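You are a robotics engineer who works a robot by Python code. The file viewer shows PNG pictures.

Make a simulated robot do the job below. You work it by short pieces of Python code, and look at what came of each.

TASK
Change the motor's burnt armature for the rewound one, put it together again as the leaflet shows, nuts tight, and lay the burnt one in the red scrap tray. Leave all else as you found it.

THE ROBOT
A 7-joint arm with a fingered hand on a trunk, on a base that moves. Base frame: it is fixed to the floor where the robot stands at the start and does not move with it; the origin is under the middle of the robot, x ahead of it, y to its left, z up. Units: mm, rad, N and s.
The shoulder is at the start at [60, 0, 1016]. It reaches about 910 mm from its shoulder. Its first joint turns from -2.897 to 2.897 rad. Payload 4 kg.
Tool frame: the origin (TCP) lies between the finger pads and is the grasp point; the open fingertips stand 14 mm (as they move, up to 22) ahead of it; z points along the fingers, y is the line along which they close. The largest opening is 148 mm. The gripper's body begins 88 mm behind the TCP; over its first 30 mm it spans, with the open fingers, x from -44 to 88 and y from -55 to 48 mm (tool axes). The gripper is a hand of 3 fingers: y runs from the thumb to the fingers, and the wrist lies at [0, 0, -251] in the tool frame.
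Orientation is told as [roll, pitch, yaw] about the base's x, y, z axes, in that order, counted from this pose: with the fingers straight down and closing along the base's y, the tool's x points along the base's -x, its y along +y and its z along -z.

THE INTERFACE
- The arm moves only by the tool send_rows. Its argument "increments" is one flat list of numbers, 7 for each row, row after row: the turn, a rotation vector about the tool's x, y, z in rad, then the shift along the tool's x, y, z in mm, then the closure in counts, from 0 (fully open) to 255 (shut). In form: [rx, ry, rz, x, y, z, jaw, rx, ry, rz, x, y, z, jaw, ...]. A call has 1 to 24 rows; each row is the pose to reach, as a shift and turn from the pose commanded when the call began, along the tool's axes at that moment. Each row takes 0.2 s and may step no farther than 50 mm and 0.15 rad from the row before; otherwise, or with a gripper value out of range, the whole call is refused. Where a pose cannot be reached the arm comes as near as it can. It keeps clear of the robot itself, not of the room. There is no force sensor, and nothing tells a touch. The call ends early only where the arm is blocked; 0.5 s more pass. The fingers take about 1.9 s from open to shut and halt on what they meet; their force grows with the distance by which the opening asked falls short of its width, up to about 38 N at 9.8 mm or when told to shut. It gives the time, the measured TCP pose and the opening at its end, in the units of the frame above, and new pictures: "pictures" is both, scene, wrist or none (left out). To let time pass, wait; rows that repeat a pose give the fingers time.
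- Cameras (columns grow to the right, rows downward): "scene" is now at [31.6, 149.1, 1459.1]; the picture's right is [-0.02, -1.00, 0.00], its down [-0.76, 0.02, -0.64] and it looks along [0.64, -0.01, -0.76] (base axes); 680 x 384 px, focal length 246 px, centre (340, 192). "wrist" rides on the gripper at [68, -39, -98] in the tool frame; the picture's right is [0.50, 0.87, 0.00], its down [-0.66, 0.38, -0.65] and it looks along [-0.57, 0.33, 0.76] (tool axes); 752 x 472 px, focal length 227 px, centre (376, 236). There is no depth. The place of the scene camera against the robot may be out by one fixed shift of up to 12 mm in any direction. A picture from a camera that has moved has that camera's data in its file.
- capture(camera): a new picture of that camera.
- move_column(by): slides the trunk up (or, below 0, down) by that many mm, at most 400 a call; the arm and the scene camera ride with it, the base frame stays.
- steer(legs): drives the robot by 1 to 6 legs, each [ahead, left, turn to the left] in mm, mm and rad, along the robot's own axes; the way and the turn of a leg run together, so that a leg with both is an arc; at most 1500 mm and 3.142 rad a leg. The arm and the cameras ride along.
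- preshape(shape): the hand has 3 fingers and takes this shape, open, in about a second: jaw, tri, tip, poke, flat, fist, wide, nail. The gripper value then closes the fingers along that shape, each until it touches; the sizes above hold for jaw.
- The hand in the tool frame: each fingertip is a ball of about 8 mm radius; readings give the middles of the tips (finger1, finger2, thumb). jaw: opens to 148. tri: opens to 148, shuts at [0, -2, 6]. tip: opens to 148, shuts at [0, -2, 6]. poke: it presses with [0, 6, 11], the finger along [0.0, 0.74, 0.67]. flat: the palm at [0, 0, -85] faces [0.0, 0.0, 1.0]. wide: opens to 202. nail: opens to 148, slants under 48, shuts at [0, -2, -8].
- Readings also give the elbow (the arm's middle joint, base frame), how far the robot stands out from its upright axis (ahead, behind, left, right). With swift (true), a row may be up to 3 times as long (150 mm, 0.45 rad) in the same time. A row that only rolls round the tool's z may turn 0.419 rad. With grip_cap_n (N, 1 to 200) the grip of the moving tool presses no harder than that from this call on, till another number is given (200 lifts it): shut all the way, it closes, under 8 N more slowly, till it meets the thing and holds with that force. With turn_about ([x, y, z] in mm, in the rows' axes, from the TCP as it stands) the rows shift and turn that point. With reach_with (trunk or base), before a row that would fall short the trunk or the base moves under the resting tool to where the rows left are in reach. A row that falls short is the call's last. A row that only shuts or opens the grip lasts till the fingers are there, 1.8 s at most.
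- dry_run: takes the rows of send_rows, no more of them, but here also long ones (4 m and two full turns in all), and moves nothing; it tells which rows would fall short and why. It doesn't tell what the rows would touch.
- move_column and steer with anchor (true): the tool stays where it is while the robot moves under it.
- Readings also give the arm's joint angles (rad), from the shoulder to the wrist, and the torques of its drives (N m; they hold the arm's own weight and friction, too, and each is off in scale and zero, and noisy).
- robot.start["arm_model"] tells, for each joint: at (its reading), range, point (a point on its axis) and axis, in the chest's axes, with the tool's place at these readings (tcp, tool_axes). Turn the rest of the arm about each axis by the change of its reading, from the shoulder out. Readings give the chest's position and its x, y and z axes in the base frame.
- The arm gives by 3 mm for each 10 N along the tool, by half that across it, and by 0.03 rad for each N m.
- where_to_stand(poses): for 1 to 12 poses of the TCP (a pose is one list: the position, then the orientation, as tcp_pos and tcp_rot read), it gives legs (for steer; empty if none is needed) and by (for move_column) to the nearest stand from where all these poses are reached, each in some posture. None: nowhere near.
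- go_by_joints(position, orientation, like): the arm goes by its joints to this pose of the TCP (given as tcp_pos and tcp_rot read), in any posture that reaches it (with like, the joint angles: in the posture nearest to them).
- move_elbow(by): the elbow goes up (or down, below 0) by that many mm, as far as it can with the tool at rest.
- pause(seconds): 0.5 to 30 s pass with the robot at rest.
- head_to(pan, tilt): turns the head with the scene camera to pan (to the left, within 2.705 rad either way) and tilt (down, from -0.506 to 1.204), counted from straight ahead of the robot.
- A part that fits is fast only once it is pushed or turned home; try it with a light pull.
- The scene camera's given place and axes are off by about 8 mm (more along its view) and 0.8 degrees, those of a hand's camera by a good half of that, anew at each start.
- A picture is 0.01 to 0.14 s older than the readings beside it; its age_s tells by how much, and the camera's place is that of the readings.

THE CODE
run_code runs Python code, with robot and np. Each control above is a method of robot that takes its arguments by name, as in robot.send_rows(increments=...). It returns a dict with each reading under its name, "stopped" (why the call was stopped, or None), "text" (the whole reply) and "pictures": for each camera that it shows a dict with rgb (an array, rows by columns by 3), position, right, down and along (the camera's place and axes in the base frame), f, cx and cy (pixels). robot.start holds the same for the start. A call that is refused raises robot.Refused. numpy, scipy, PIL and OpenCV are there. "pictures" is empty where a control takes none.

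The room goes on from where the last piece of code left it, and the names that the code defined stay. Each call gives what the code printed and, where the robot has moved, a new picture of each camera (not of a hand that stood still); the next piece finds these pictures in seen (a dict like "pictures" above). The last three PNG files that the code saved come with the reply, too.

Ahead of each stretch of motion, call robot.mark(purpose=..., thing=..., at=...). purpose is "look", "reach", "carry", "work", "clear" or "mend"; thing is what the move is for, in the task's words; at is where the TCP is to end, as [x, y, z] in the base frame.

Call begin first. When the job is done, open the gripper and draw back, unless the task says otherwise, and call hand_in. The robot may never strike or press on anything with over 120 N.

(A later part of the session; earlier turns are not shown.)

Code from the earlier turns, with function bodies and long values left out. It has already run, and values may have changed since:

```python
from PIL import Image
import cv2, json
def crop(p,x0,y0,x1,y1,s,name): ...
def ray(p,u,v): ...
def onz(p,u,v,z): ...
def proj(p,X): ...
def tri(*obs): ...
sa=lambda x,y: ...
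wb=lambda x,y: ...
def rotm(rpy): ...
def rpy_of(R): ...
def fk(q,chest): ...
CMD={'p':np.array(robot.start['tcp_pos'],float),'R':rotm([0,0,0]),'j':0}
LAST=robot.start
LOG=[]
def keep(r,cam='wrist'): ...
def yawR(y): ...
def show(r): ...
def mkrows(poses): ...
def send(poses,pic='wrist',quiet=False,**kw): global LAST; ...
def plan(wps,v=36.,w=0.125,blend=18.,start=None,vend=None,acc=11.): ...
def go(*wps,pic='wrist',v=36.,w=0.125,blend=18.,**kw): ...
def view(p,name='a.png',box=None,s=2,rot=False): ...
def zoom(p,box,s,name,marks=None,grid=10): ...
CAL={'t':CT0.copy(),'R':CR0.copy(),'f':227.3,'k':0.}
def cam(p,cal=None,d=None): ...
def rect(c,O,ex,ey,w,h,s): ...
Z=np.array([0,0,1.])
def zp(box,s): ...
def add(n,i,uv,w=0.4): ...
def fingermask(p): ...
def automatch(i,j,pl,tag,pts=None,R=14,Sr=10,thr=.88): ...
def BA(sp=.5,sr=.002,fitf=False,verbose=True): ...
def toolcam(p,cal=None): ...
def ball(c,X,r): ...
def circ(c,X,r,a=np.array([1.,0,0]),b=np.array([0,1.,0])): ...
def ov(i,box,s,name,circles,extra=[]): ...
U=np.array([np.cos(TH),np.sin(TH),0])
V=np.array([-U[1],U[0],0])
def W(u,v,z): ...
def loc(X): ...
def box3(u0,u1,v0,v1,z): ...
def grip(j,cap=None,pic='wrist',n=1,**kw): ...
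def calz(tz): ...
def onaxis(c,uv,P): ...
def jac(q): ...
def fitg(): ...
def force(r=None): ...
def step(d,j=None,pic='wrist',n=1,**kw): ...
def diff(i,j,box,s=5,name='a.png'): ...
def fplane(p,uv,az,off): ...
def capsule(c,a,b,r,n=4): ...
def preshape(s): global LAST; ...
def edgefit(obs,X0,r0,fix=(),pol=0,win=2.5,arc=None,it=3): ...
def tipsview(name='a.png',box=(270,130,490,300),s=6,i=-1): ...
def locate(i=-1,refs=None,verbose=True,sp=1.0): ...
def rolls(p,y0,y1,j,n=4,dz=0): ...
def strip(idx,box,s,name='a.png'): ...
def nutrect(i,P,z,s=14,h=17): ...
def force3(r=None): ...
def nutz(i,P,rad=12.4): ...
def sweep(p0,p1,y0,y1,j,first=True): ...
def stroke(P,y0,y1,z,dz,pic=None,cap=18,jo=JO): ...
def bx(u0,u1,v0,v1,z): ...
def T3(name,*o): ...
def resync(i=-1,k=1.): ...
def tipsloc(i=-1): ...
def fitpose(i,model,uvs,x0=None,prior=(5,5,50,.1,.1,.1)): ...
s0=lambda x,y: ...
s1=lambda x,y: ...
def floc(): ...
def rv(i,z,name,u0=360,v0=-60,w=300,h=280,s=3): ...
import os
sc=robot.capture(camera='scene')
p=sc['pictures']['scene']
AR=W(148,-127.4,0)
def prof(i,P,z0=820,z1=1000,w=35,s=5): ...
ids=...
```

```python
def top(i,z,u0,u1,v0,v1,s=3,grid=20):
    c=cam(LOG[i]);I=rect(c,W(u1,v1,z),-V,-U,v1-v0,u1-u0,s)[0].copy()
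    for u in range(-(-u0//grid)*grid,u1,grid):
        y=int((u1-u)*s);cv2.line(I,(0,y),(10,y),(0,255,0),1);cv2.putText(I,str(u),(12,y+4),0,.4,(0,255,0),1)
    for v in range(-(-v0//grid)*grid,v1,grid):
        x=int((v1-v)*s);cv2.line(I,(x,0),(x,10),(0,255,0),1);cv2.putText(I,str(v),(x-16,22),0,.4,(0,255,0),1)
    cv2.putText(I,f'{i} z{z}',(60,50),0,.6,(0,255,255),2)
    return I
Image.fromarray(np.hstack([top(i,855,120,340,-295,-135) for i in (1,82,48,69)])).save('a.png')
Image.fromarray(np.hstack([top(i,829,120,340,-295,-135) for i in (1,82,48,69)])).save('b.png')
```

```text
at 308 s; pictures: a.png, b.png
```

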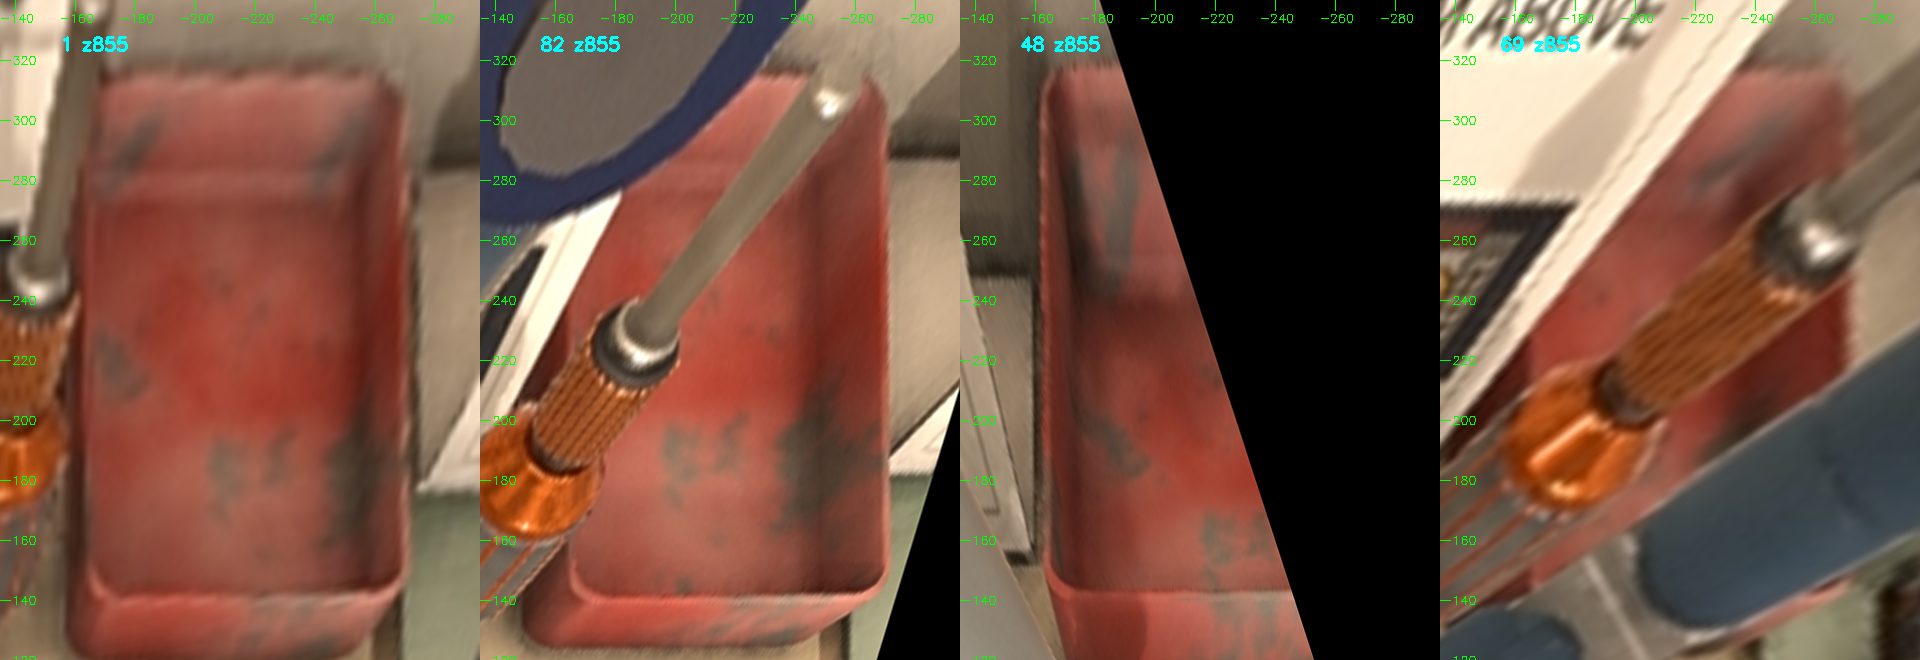

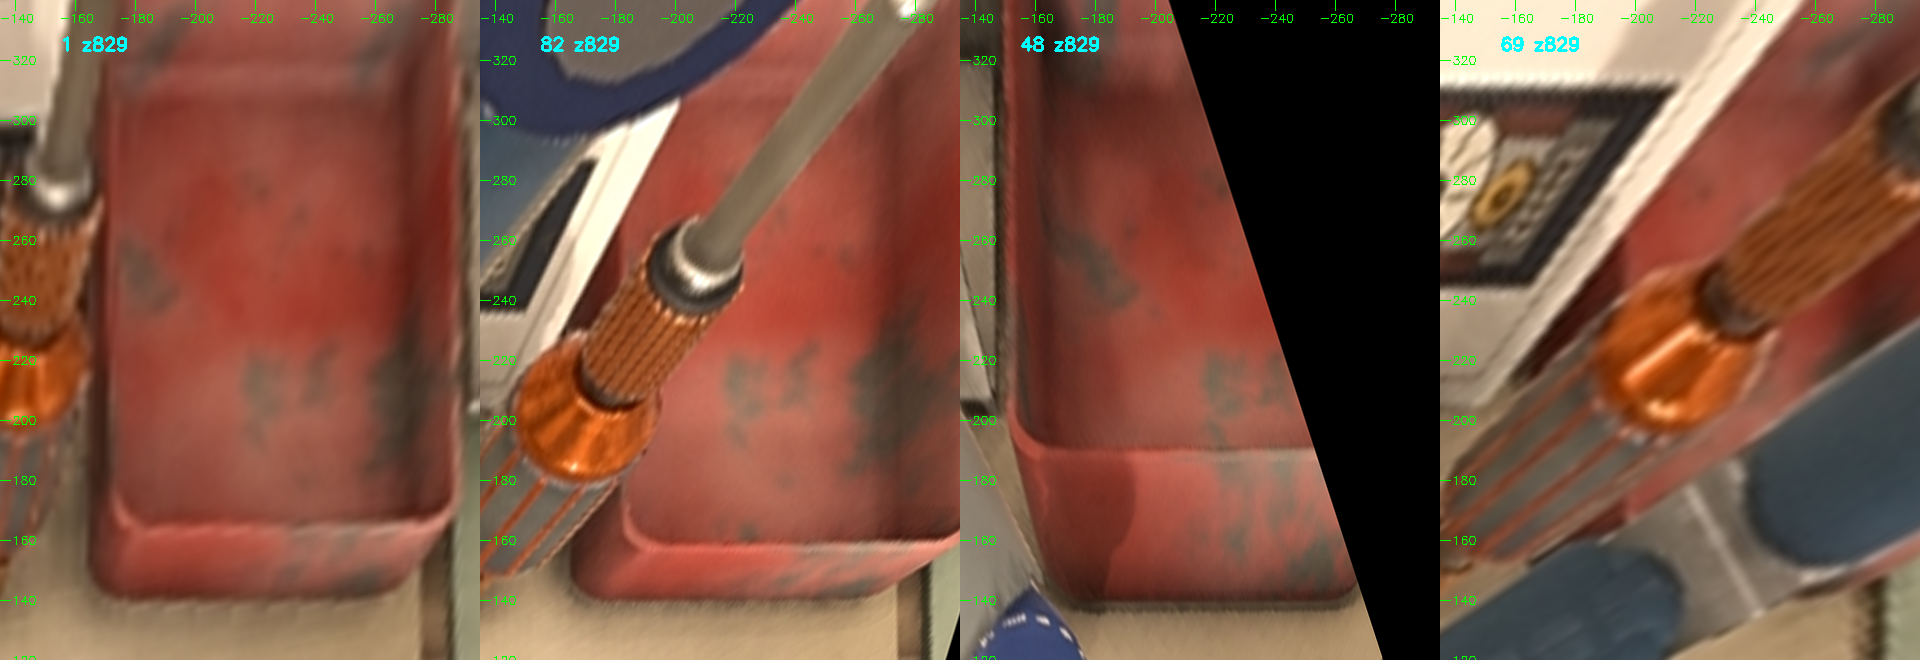

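```python
def toolray(uv):
    Rc=CAL['R'];d=Rc@np.array([(uv[0]-375.5)/CAL['f'],(uv[1]-235.5)/CAL['f'],1]);return CAL['t'],d
un=lambda x,y:(751-(x/2-.25),471-(y/2-.25))
for i,pts in ((48,[(1055,480),(876,528)]),(1,[(1197,486),(1142,634)]),(82,[(1226,485),(1017,580)])):
    print(i,LOG[i]['tips'][2])
    for w in (10,13):
        for q in pts:
            o,d=toolray(un(*q));print('  w',w,np.round(o+d*(w-o[0])/d[0],1),end='')
        print()
def Rlay(alpha,head):
    """hand axis alpha below horizontal, heading 'head' from U; thumb on top"""
    h=np.cos(head)*U+np.sin(head)*V;z=h*np.cos(alpha)-Z*np.sin(alpha);y=-(h*np.sin(alpha)+Z*np.cos(alpha));return np.array([np.cross(y,z),y,z]).T
for al in (45,35,30,25):
  for hd in (0,.22):
    R=Rlay(np.radians(al),hd);tip=W(304,-216+hd*75,833.5);p=tip-R[:,2]*102
    d=robot.dry_run(increments=mkrows([(W(0,0,944),yawR(.842),170),(W(0,0,1085),yawR(.842),170),(W(120,-220,1030),Rlay(np.radians(65),hd),170),(p,R,170)]))
    print(al,hd,loc(p),d['text'][:400])
```

```text
48 [  0.3 -24.5   6.3]
  w 10 [ 10.  -54.2 -44.6]  w 10 [ 10.  -34.4 -18.5]
  w 13 [ 13.  -53.3 -47.2]  w 13 [ 13.  -34.7 -22.6]
1 [  0.  -82.    6.4]
  w 10 [ 10.  -66.5 -50.8]  w 10 [ 10.  -77.8 -20.7]
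  w 13 [ 13.  -65.  -53.1]  w 13 [ 13.  -75.7 -24.6]
82 [  0.3 -56.    5.7]
  w 10 [ 10.  -68.4 -52.2]  w 10 [ 10.  -59.1 -20.9]
  w 13 [ 13.  -66.8 -54.4]  w 13 [ 13.  -58.  -24.8]
45 0 [ 231.88 -216.    905.62] every row is in reach
fingertips at the last pose, as now bent (base frame): [[717.0, -20.0, 876.0], [679.0, 94.0, 876.0], [769.0, 61.0, 951.0]]
45 0.22 [ 233.61 -215.24  905.62] every row is in reach
fingertips at the last pose, as now bent (base frame): [[733.0, -18.0, 876.0], [670.0, 86.0, 876.0], [766.0, 73.0, 951.0]]
35 0 [ 220.45 -216.    892.  ] every row is in reach
fingertips at the last pose, as now bent (base frame): [[711.0, -22.0, 859.0], [673.0, 92.0, 859.0], [750.0, 55.0, 946.0]]
35 0.22 [ 222.46 -217.73  892.  ] every row is in reach
fingertips at the last pose, as now bent (base frame): [[728.0, -21.0, 859.0], [665.0, 83.0, 859.0], [748.0, 63.0, 946.0]]
30 0 [ 215.67 -216.    884.5 ] every row is in reach
fingertips at the last pose, as now bent (base frame): [[710.0, -23.0, 850.0], [671.0, 92.0, 850.0], [741.0, 51.0, 942.0]]
30 0.22 [ 217.79 -218.78  884.5 ] every row is in reach
fingertips at the last pose, as now bent (base frame): [[726.0, -22.0, 850.0], [664.0, 82.0, 850.0], [740.0, 58.0, 942.0]]
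25 0 [ 211.56 -216.    876.61] every row is in reach
fingertips at the last pose, as now bent (base frame): [[709.0, -23.0, 841.0], [670.0, 92.0, 842.0], [732.0, 49.0, 938.0]]
25 0.22 [ 213.78 -219.67  876.61] every row is in reach
fingertips at the last pose, as now bent (base frame): [[725.0, -22.0, 841.0], [662.0, 81.0, 842.0], [732.0, 53.0, 938.0]]
at 308 s; pictures: scene, wrist
```

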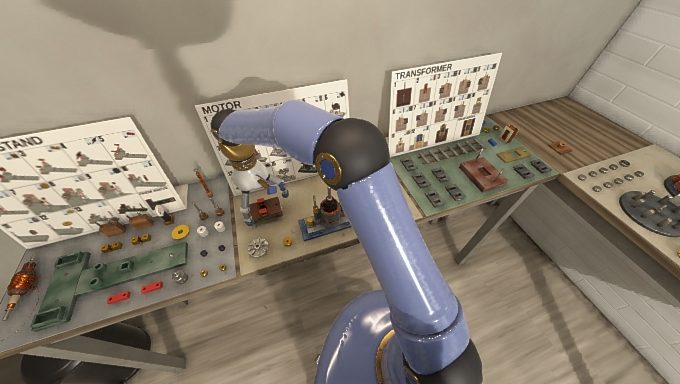

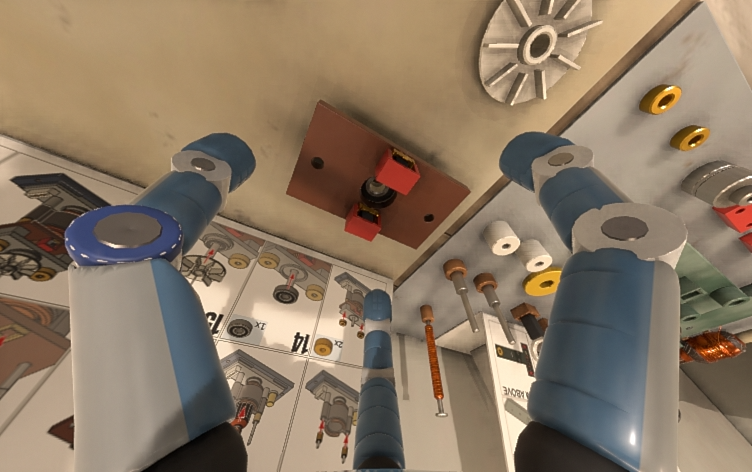

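```python
YB=0.842
robot.mark(purpose='reach',thing='burnt armature',at=list(W(0.25,0.2,944)))
go((W(80,165,985),0.42,70),(W(0.25,0.2,1040),YB,180),(W(0.25,0.2,985),YB,182,22),(W(0.25,0.2,944),YB,182,12),blend=30)
locate();print(floc())
Image.fromarray(cv2.resize(LOG[-1]['rgb'][::-1,::-1].copy(),None,fx=2,fy=2,interpolation=cv2.INTER_CUBIC)).save('a.png')
```

```text
t 311.2 pos [428.3, 175.1, 944.0] rot [0.001, -0.002, 0.845] w 41.7 stop None 
 cmd [429.32 175.78 944.  ] [0.0, 0.0, 0.842] 182.0 tips [[24.9, 14.0, 5.7], [-24.6, 13.6, 5.9], [-0.3, -29.2, 5.8]] 
 q [-0.082, 0.257, 0.422, 1.888, -0.122, 1.019, -1.859] tau [0.53, -10.24, 0.81, -5.92, -0.02, -0.05, -0.07]
 pic 86
 pic 86 n 737 err 0.22 TCP loc [  0.17   1.07 943.93] minus cmd [-0.08  0.87 -0.07] rpy [-0.0007, -0.0022, 0.8439]
[-0.   0.2 -0.2]
at 311 s; pictures: scene, wrist, a.png
```

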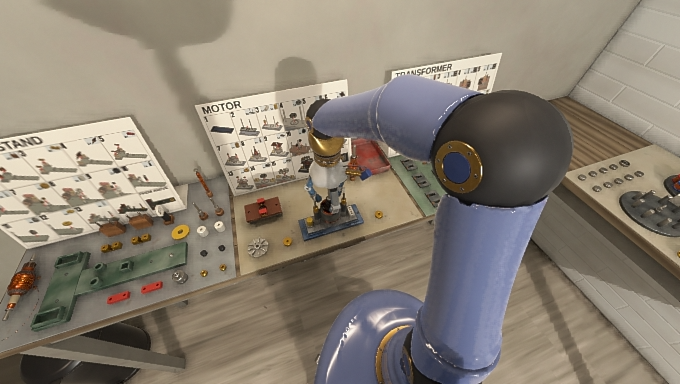

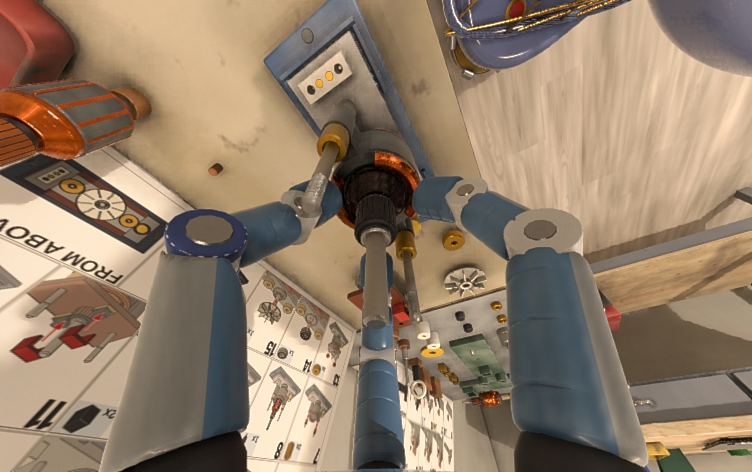

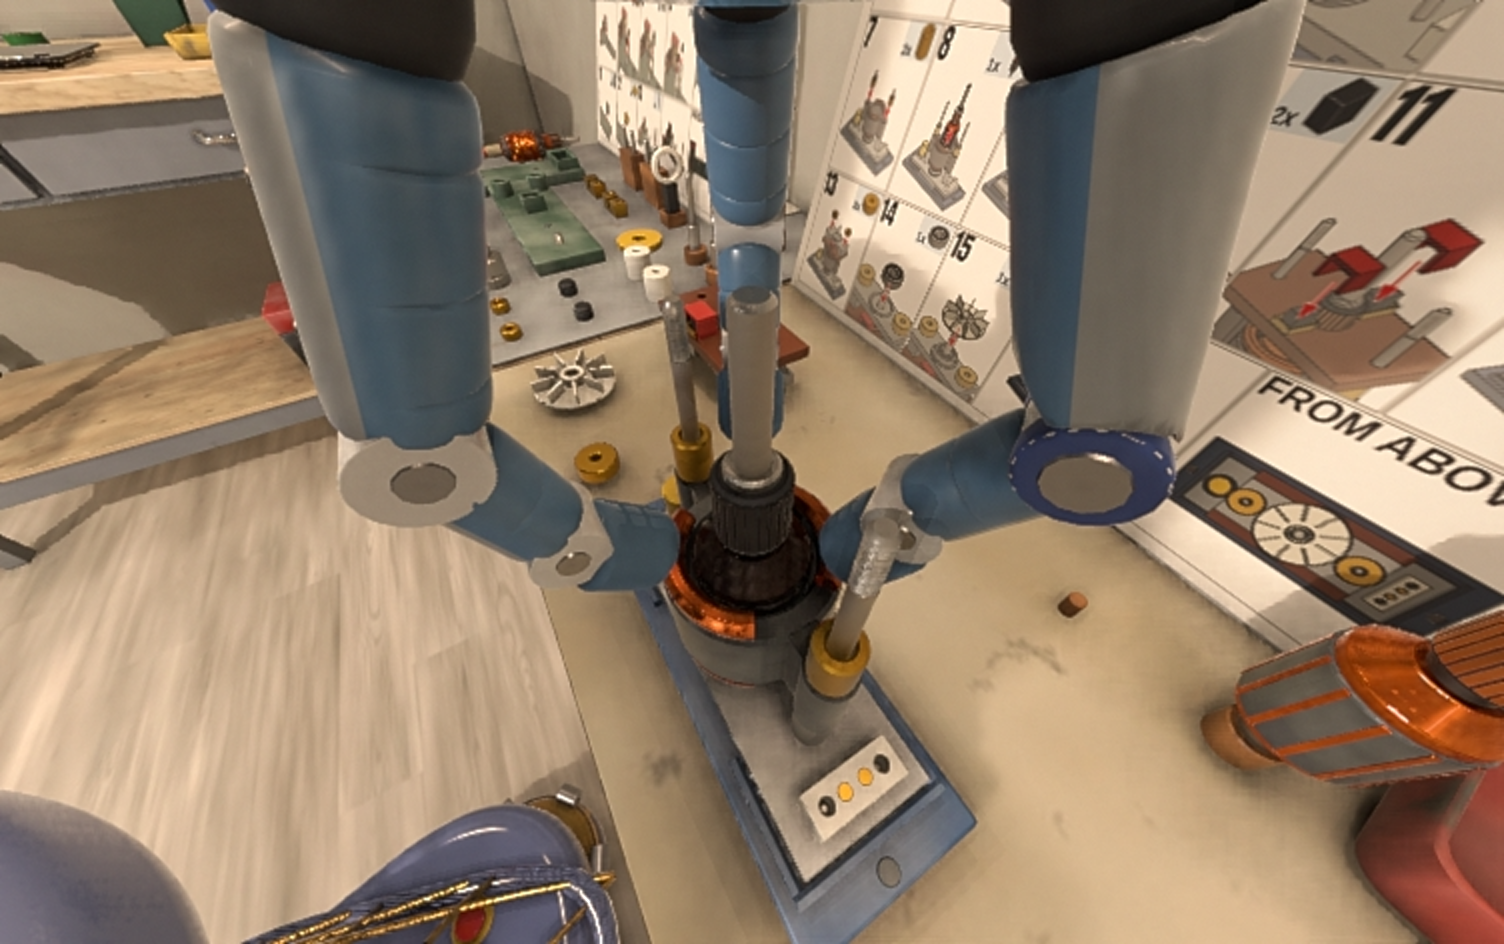

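```python
AX=W(0.25,0.2,0)
ov(86,(316,140,436,340),6,'a.png',[(AX+[0,0,995.5],4.4),(AX+[0,0,948],10.5),(AX+[0,0,928],10.5),(AX+[0,0,952],7.5),(AX+[0,0,909],18.5)])
print(tipsloc())
```

```text
[[-28.38   0.71 938.17]
 [ 14.66  25.17 938.08]
 [ 15.08 -24.05 938.16]]
at 311 s; pictures: a.png
```

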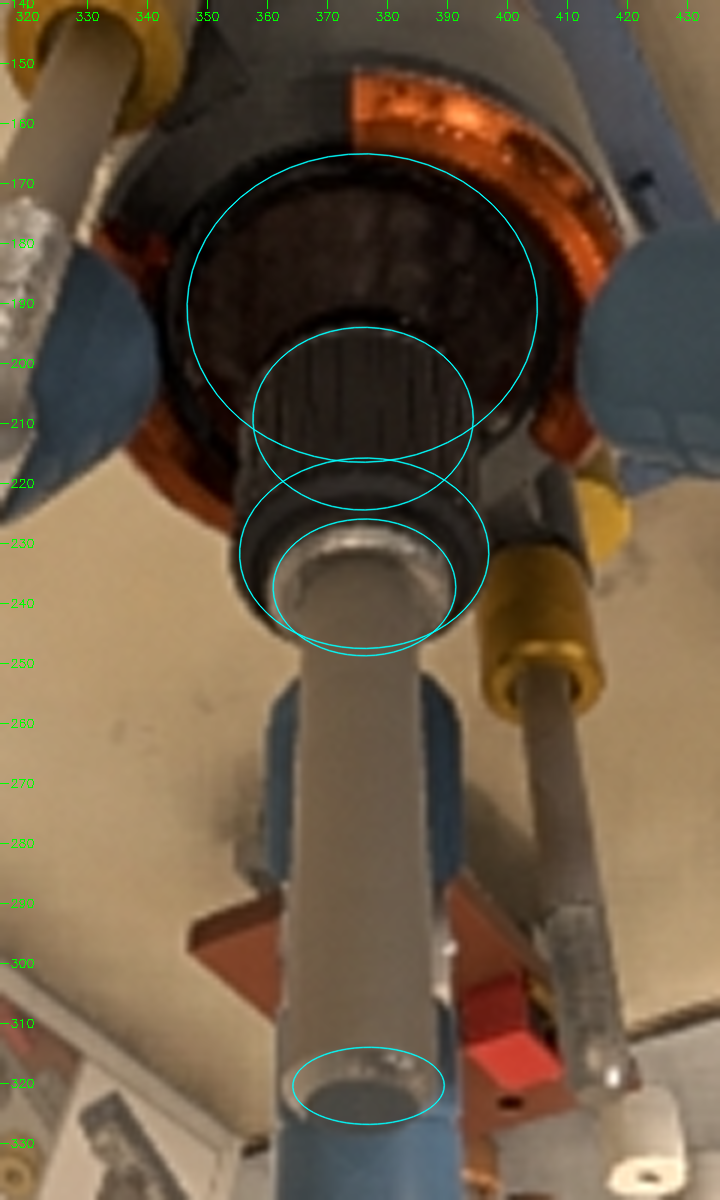

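```python
robot.mark(purpose='work',thing='burnt armature',at=list(W(0.25,0.2,956)))
r=grip(255,cap=24,pic=None);print(floc())
p=CMD['p'].copy()
send([(p+[0,0,d],CMD['R'],255) for d in (1.5,4,8,12)]);locate();print(floc())
ov(-1,(276,60,476,340),4,'a.png',[(AX+[0,0,995.5+12],4.4),(AX+[0,0,948+12],10.5),(AX+[0,0,928+12],10.5),(AX+[0,0,909+12],18.5),(W(0.8,-41.2,930),7),(W(0.8,-41.2,976),2.5),(W(0,40.7,976),2.5)])
```

```text
t 312.7 pos [428.6, 174.8, 943.5] rot [0.001, -0.004, 0.845] w 16.3 stop None 
 cmd [429.32 175.78 944.  ] [0.0, 0.0, 0.842] 255 tips [[14.8, 8.4, 5.0], [-12.7, 7.7, 5.6], [0.1, -15.2, 5.6]] 
 q [-0.08, 0.257, 0.422, 1.89, -0.122, 1.018, -1.861] tau [-0.11, -9.92, 0.94, -6.28, -0.09, 0.03, 0.05]
[-0.1  0.1 -0.4]
t 314.0 pos [429.4, 176.8, 954.9] rot [0.001, -0.003, 0.843] w 16.2 stop None 
 cmd [429.32 175.78 956.  ] [0.0, 0.0, 0.842] 255 tips [[13.4, 8.1, 4.9], [-12.7, 7.7, 5.6], [0.1, -15.2, 5.6]] 
 q [-0.075, 0.239, 0.424, 1.869, -0.112, 1.052, -1.869] tau [-0.38, -10.68, 1.27, -7.9, -0.11, 0.13, 0.02]
 pic 87
 pic 87 n 664 err 0.19 TCP loc [  0.49   0.05 955.73] minus cmd [ 0.24 -0.15 -0.27] rpy [-0.0008, -0.0032, 0.8434]
[ 0.1 -0.1 -4.1]
at 314 s; pictures: scene, wrist, a.png
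```

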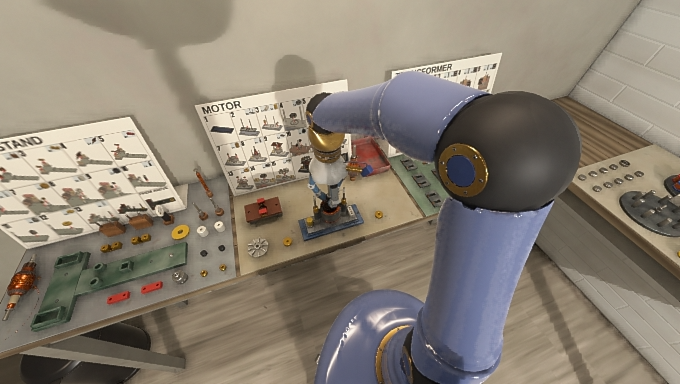

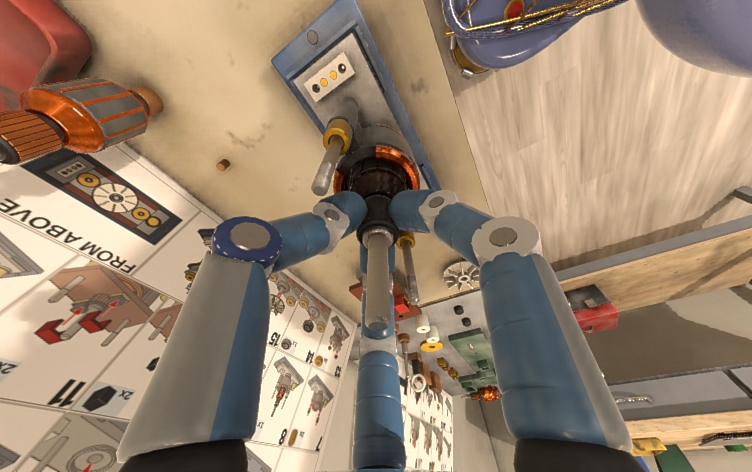

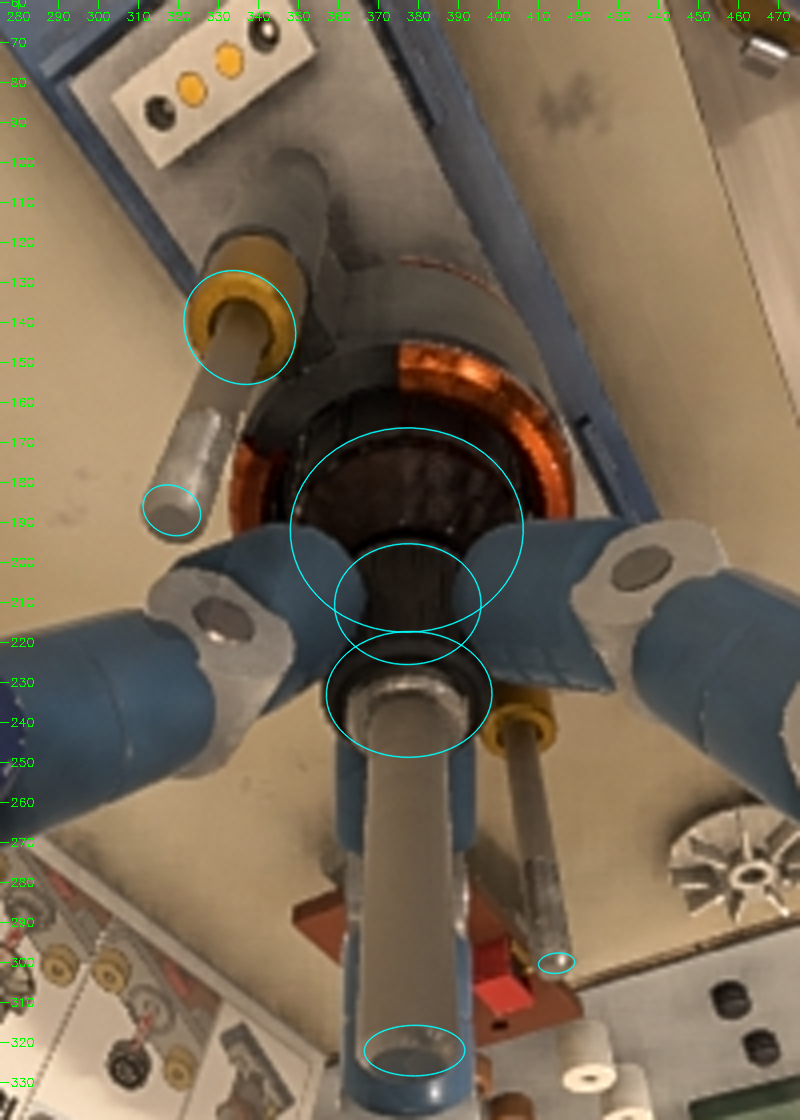

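```python
robot.mark(purpose='carry',thing='burnt armature',at=list(W(213,-217,881)))
go((W(0.25,0.2,1020),YB,255,16),(W(0.25,0.2,1085),YB,255,30),(W(22,-45,1095),YB+.3,255),blend=25,pic='both')
locate();print(floc())
Image.fromarray(cv2.resize(LOG[-1]['rgb'][::-1,::-1].copy(),None,fx=2,fy=2,interpolation=cv2.INTER_CUBIC)).save('a.png')
zoom(LAST['pictures']['scene'],(280,100,420,260),6,'b.png')
```

```text
t 316.5 pos [465.9, 139.4, 1095.1] rot [0.005, -0.005, 1.142] w 16.6 stop None 
 cmd [ 464.15  139.68 1095.  ] [0.0, 0.0, 1.142] 255.0 tips [[13.4, 8.1, 4.9], [-12.7, 7.7, 5.6], [-0.2, -15.0, 4.8]] 
 q [0.019, 0.215, 0.424, 1.461, -0.084, 1.482, -2.309] tau [-0.14, -11.8, 0.6, -8.16, -0.12, -0.02, 0.03]
 pic 88
 pic 88 n 631 err 0.4 TCP loc [  22.83  -45.27 1094.26] minus cmd [ 0.83 -0.27 -0.74] rpy [0.0004, -0.0066, 1.1417]
[-0.1  0.3 -4.4]
at 317 s; pictures: scene, wrist, a.png, b.png
```

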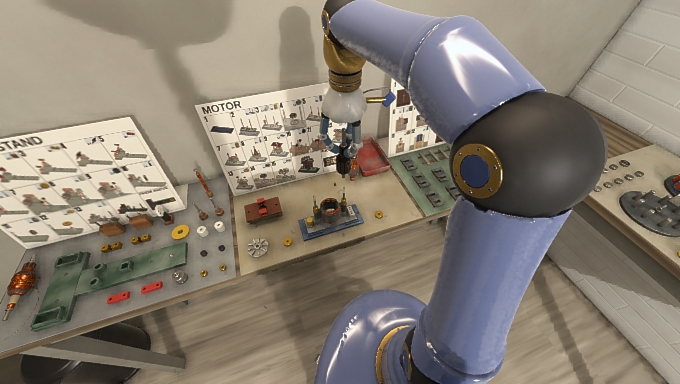

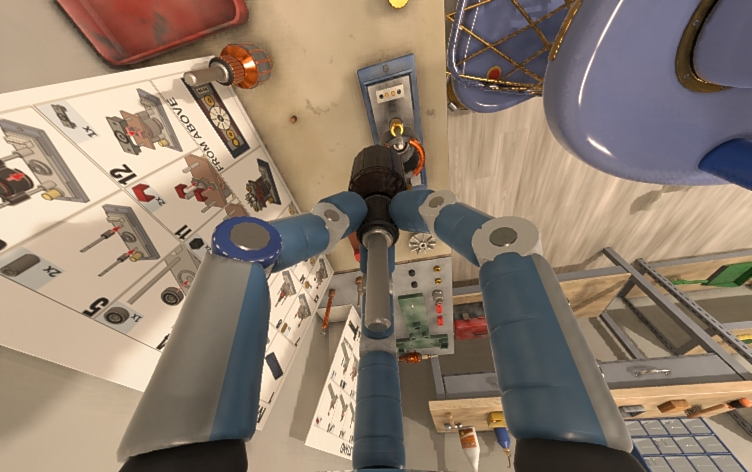

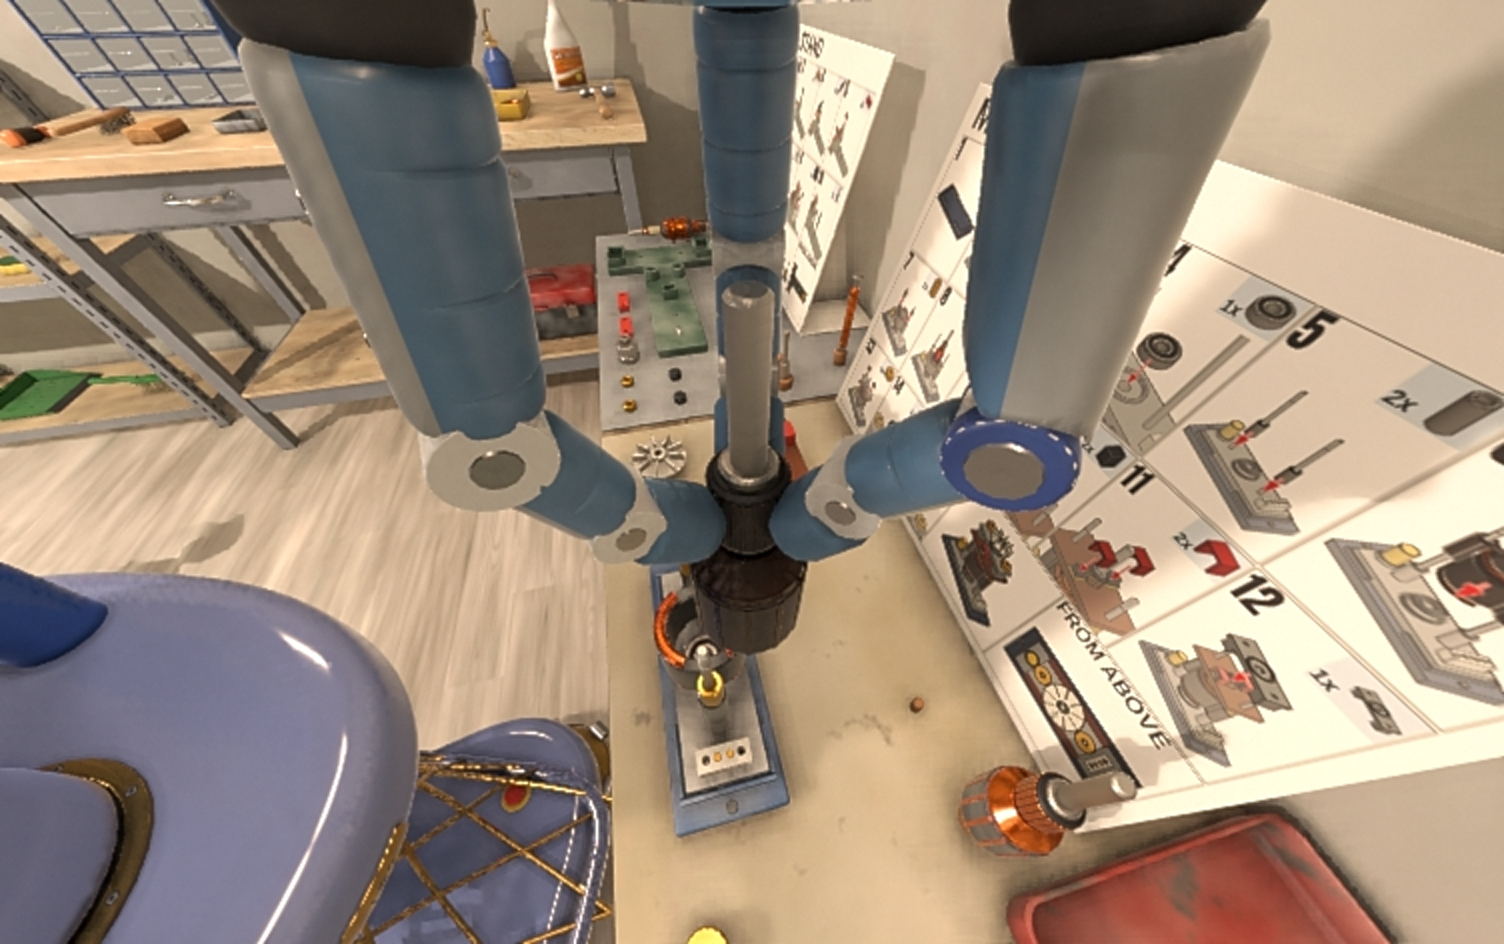

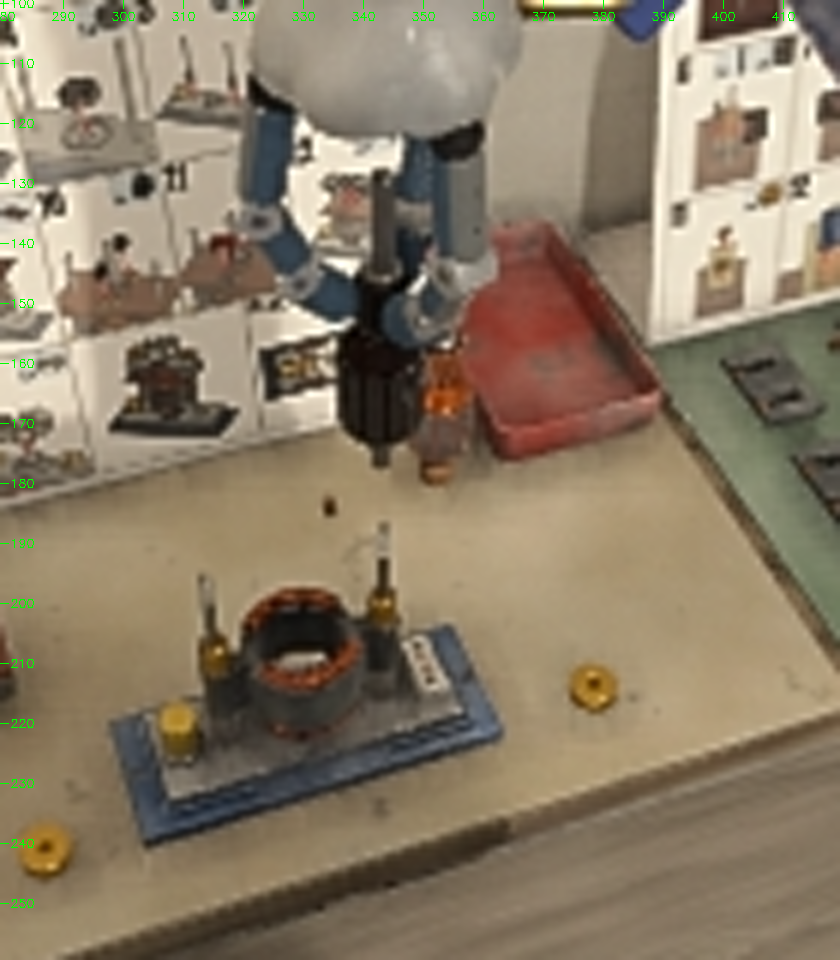

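```python
HD=.12
def layp(al,tipu,tipz): 
    R=Rlay(np.radians(al),HD);tip=W(tipu,-216+HD*(tipu-229),tipz);return tip-R[:,2]*101.5,R
p1,R1=layp(32,292,868)
rows=plan([(W(85,-205,1045),Rlay(np.radians(64),HD),255),(p1,R1,255,26)],v=32,w=.11,blend=60)
print(len(rows))
for p,R,j in rows:
    tip=p+R[:,2]*101.5;camp=p+R@np.array([68,-39,-98]);print(np.round(loc(p)),np.round(loc(tip)),np.round(loc(camp)))
d=robot.dry_run(increments=mkrows(rows[-24:]));print(d['text'])
```

```text
18
[  24.  -49. 1094.] [ 25. -50. 992.] [   7. -126. 1192.]
[  28.  -60. 1090.] [ 32. -61. 989.] [  12. -136. 1189.]
[  34.  -76. 1085.] [ 43. -78. 984.] [  21. -152. 1184.]
[  41.  -94. 1080.] [ 55. -96. 979.] [  30. -170. 1179.]
[  48. -112. 1074.] [  68. -114.  975.] [  39. -187. 1174.]
[  55. -130. 1068.] [  80. -132.  970.] [  49. -204. 1169.]
[  62. -148. 1063.] [  92. -149.  966.] [  58. -221. 1165.]
[  70. -166. 1057.] [ 104. -165.  962.] [  67. -238. 1160.]
[  78. -183. 1050.] [ 117. -180.  957.] [  76. -253. 1154.]
[  89. -196. 1040.] [ 133. -191.  948.] [  89. -264. 1145.]
[ 102. -203. 1027.] [ 152. -197.  939.] [  96. -273. 1132.]
[ 117. -208. 1012.] [ 174. -201.  928.] [ 103. -279. 1115.]
[ 135. -211.  994.] [ 199. -203.  916.] [ 112. -282. 1095.]
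[ 153. -213.  976.] [ 223. -204.  903.] [ 122. -285. 1073.]
[ 171. -215.  957.] [ 247. -206.  891.] [ 132. -288. 1051.]
[ 189. -217.  939.] [ 270. -207.  879.] [ 142. -291. 1029.]
[ 202. -218.  927.] [ 286. -208.  871.] [ 150. -293. 1013.]
[ 207. -219.  922.] [ 292. -208.  868.] [ 153. -294. 1007.]
every row is in reach
fingertips at the last pose, as now bent (base frame): [[700.0, 22.0, 911.0], [690.0, 45.0, 911.0], [705.0, 38.0, 931.0]]
at 317 s; pictures: scene, wrist
```

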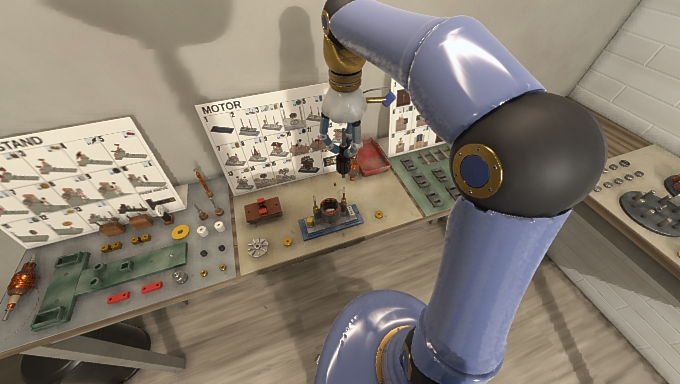

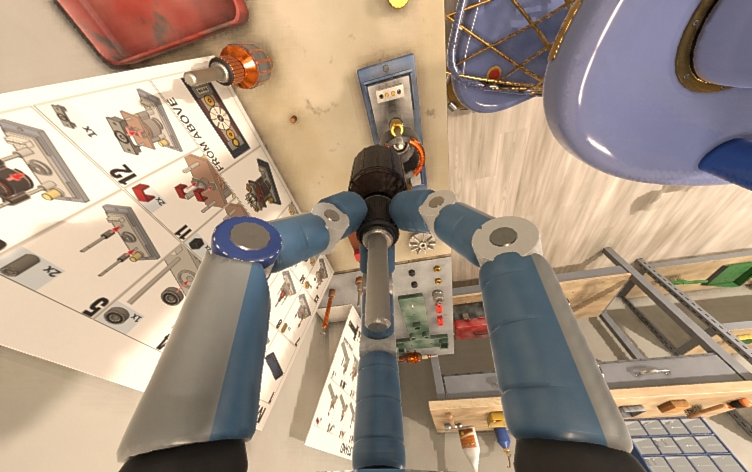

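```python
send(rows,pic='both');locate()
Image.fromarray(cv2.resize(LOG[-1]['rgb'][::-1,::-1].copy(),None,fx=2,fy=2,interpolation=cv2.INTER_CUBIC)).save('a.png')
zoom(LAST['pictures']['scene'],(320,100,460,260),6,'b.png')
```

```text
t 320.9 pos [695.2, 33.7, 921.1] rot [-1.009, -0.008, 2.013] w 16.4 stop None 
 cmd [693.87  32.57 921.79] [-1.012, 0.0, 2.01] 255.0 tips [[14.4, 8.4, 5.1], [-12.7, 6.5, 5.4], [-0.2, -15.0, 4.8]] 
 q [0.986, 1.051, 1.25, 1.878, -2.101, 0.269, -2.035] tau [0.48, -14.84, 9.28, -4.8, -0.52, -0.76, 0.01]
 pic 89
 pic 89 n 110 err 1.2 TCP loc [ 209.27 -218.44  921.78] minus cmd [ 2.73  0.3  -0.  ] rpy [-1.009, -0.0052, 2.0103]
at 321 s; pictures: scene, wrist, a.png, b.png
```

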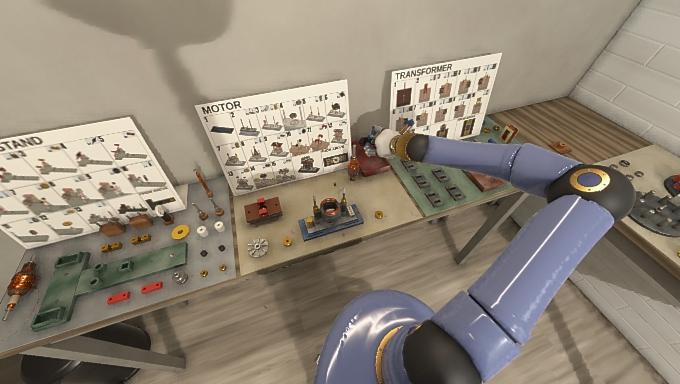

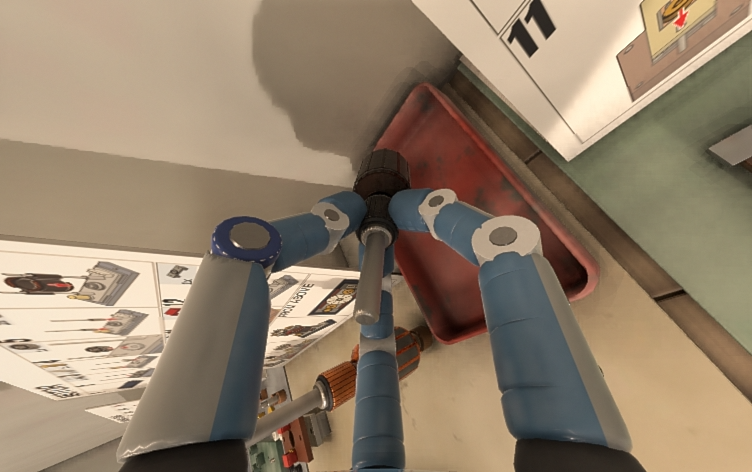

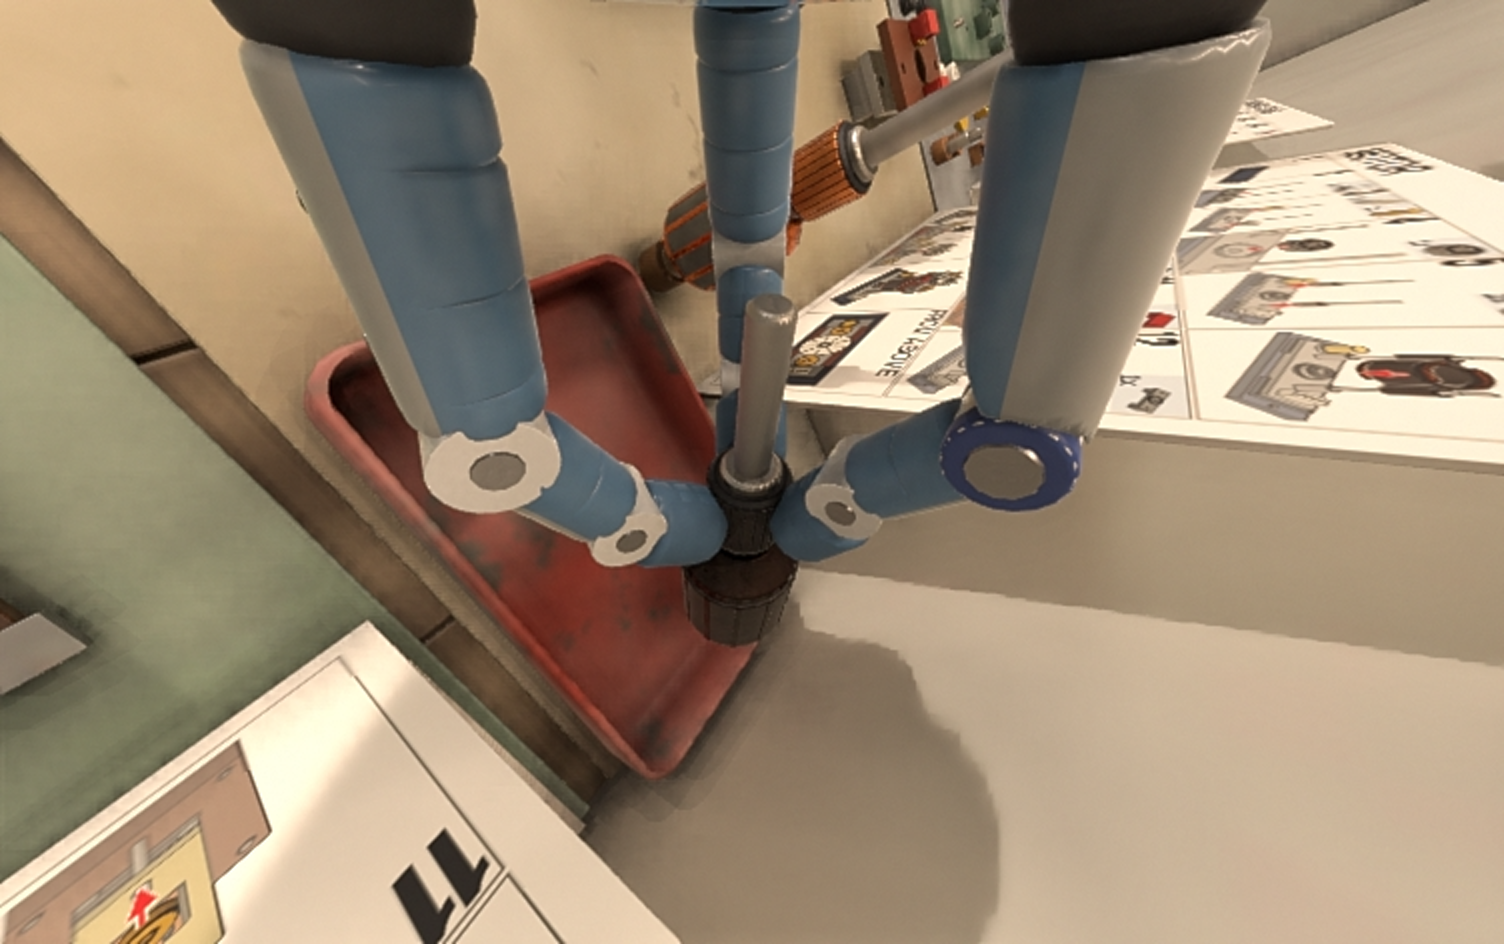

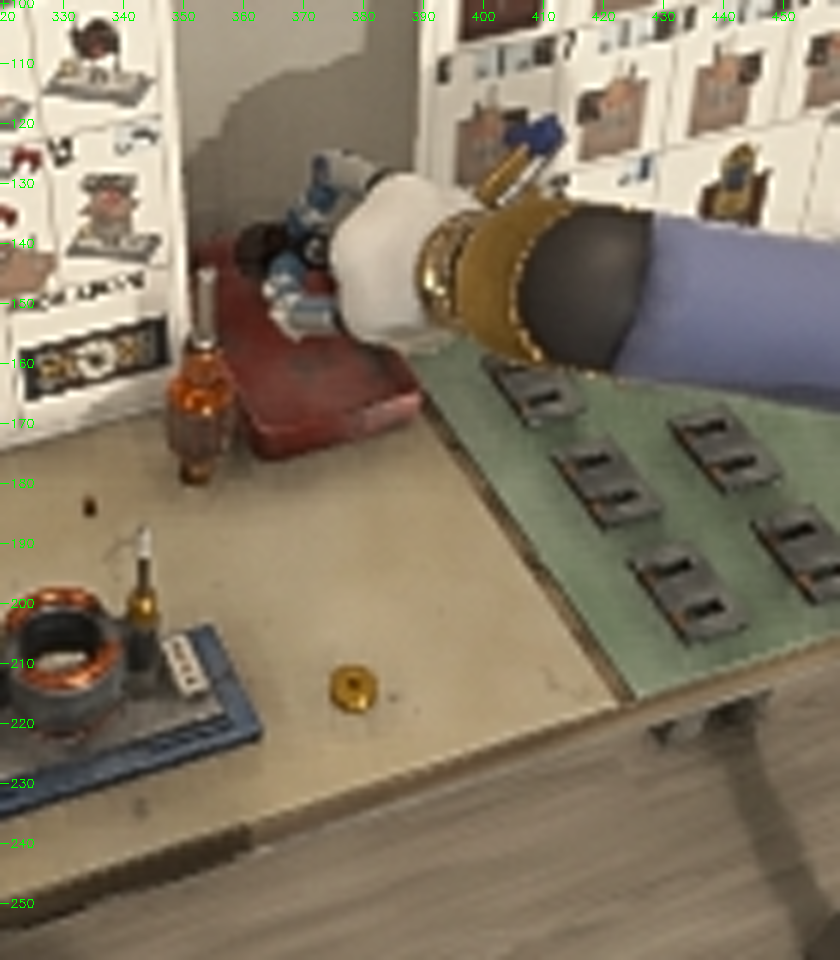

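```python
print(LAST['elbow'],loc(LAST['elbow']))
PROF=[(153.5,4.4),(110,4.4),(110,7.5),(106,10.5),(86,10.5),(67,18.5),(30,18.5),(15,8),(0,4.4)]
def armlines(c,G_,a):
    """G_: commutator centre (s=96); a: axis toward the top"""
    e1=np.cross(a,[1,0,0]);e1/=np.linalg.norm(e1);e2=np.cross(a,e1);t=np.linspace(0,2*np.pi,40)[:,None]
    return [proj(c,G_+a*(s-96)+r*(np.cos(t)*e1+np.sin(t)*e2)) for s,r in PROF]
p=LOG[89];c=cam(p);Rt=p['Rt'];G_=p['T']+Rt@np.array([0.3,-0.2,5.8])
# top of the shaft gives the direction
o,d=ray(c,366,317.5);b=(o-G_)@d;t=-b-np.sqrt(b*b-((o-G_)@(o-G_)-57.5**2));t2=-b+np.sqrt(b*b-((o-G_)@(o-G_)-57.5**2))
for tt in(t,t2):
    a=(o+tt*d-G_)/57.5;print(Rt.T@a,np.degrees(np.arcsin(a[2])),loc(G_-96*a))
a=(o+t2*d-G_)/57.5
if (Rt.T@a)[2]>-.98:a=(o+t*d-G_)/57.5
rim=np.array([W(u,v,855) for u,v in((141,-162),(316,-162),(316,-270),(141,-270),(141,-162))])
zoom(p,(300,60,620,380),3,'a.png',armlines(c,G_,a)+[proj(c,rim)])
```

```text
[253.7, -227.0, 1172.9] [-292.83 -327.18 1172.9 ]
[-0.   -0.08 -1.  ] 37.0360161561154 [ 290.36 -208.88  861.04]
[-0.81  0.33 -0.49] -0.86623601735476 [ 280.   -288.09  920.31]
at 321 s; pictures: a.png
```

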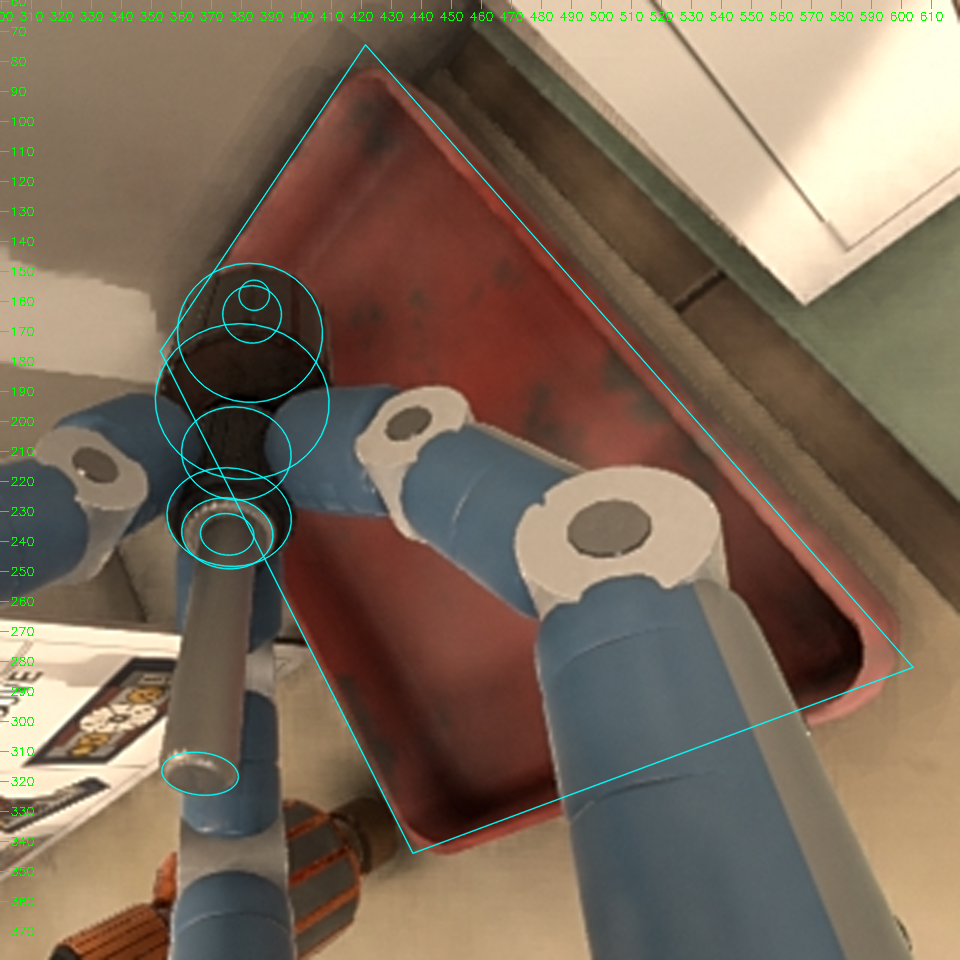

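```python
R2=Rlay(np.radians(23),HD);a2=R2@np.array([0,-.085,-.996]);tip=W(302.5,-207,832.6)
p2=tip+96*a2-R2@np.array([.3,-.2,5.8])-2.3*U
print(loc(p2))
R1b=Rlay(np.radians(25),HD);p1b=tip+[0,0,9]-3*U+96*(R1b@np.array([0,-.085,-.996]))-R1b@np.array([.3,-.2,5.8])-2.3*U
go((p1b,R1b,255,14),(p2,R2,255,5),w=.06,blend=5,pic='both');locate()
p=LOG[-1];c=cam(p);Rt=p.get('Rt',rotm(p['tr']));G_=p.get('T',p['tp'])+Rt@np.array([0.3,-0.2,5.8])
zoom(p,(260,40,660,400),3,'a.png',armlines(c,G_,Rt@np.array([0,-.082,-.997]))+[proj(c,rim)])
zoom(LAST['pictures']['scene'],(320,100,460,260),6,'b.png')
```

```text
[ 210.57 -217.51  879.55]
t 322.7 pos [699.3, 34.7, 878.0] rot [-1.175, 0.0, 2.012] w 16.4 stop None 
 cmd [697.31  35.01 879.55] [-1.169, 0.0, 2.01] 255.0 tips [[14.6, 7.4, 5.4], [-12.7, 6.5, 5.4], [-0.2, -15.0, 4.8]] 
 q [1.073, 1.482, 1.388, 1.93, -2.602, 0.433, -1.965] tau [0.34, -14.62, 10.2, -0.22, -0.7, -0.49, -0.05]
 pic 90
 pic 90 n 90 err 0.76 TCP loc [ 213.24 -218.14  879.3 ] minus cmd [ 2.67 -0.64 -0.25] rpy [-1.1741, -0.0032, 2.012]
at 323 s; pictures: scene, wrist, a.png, b.png
```

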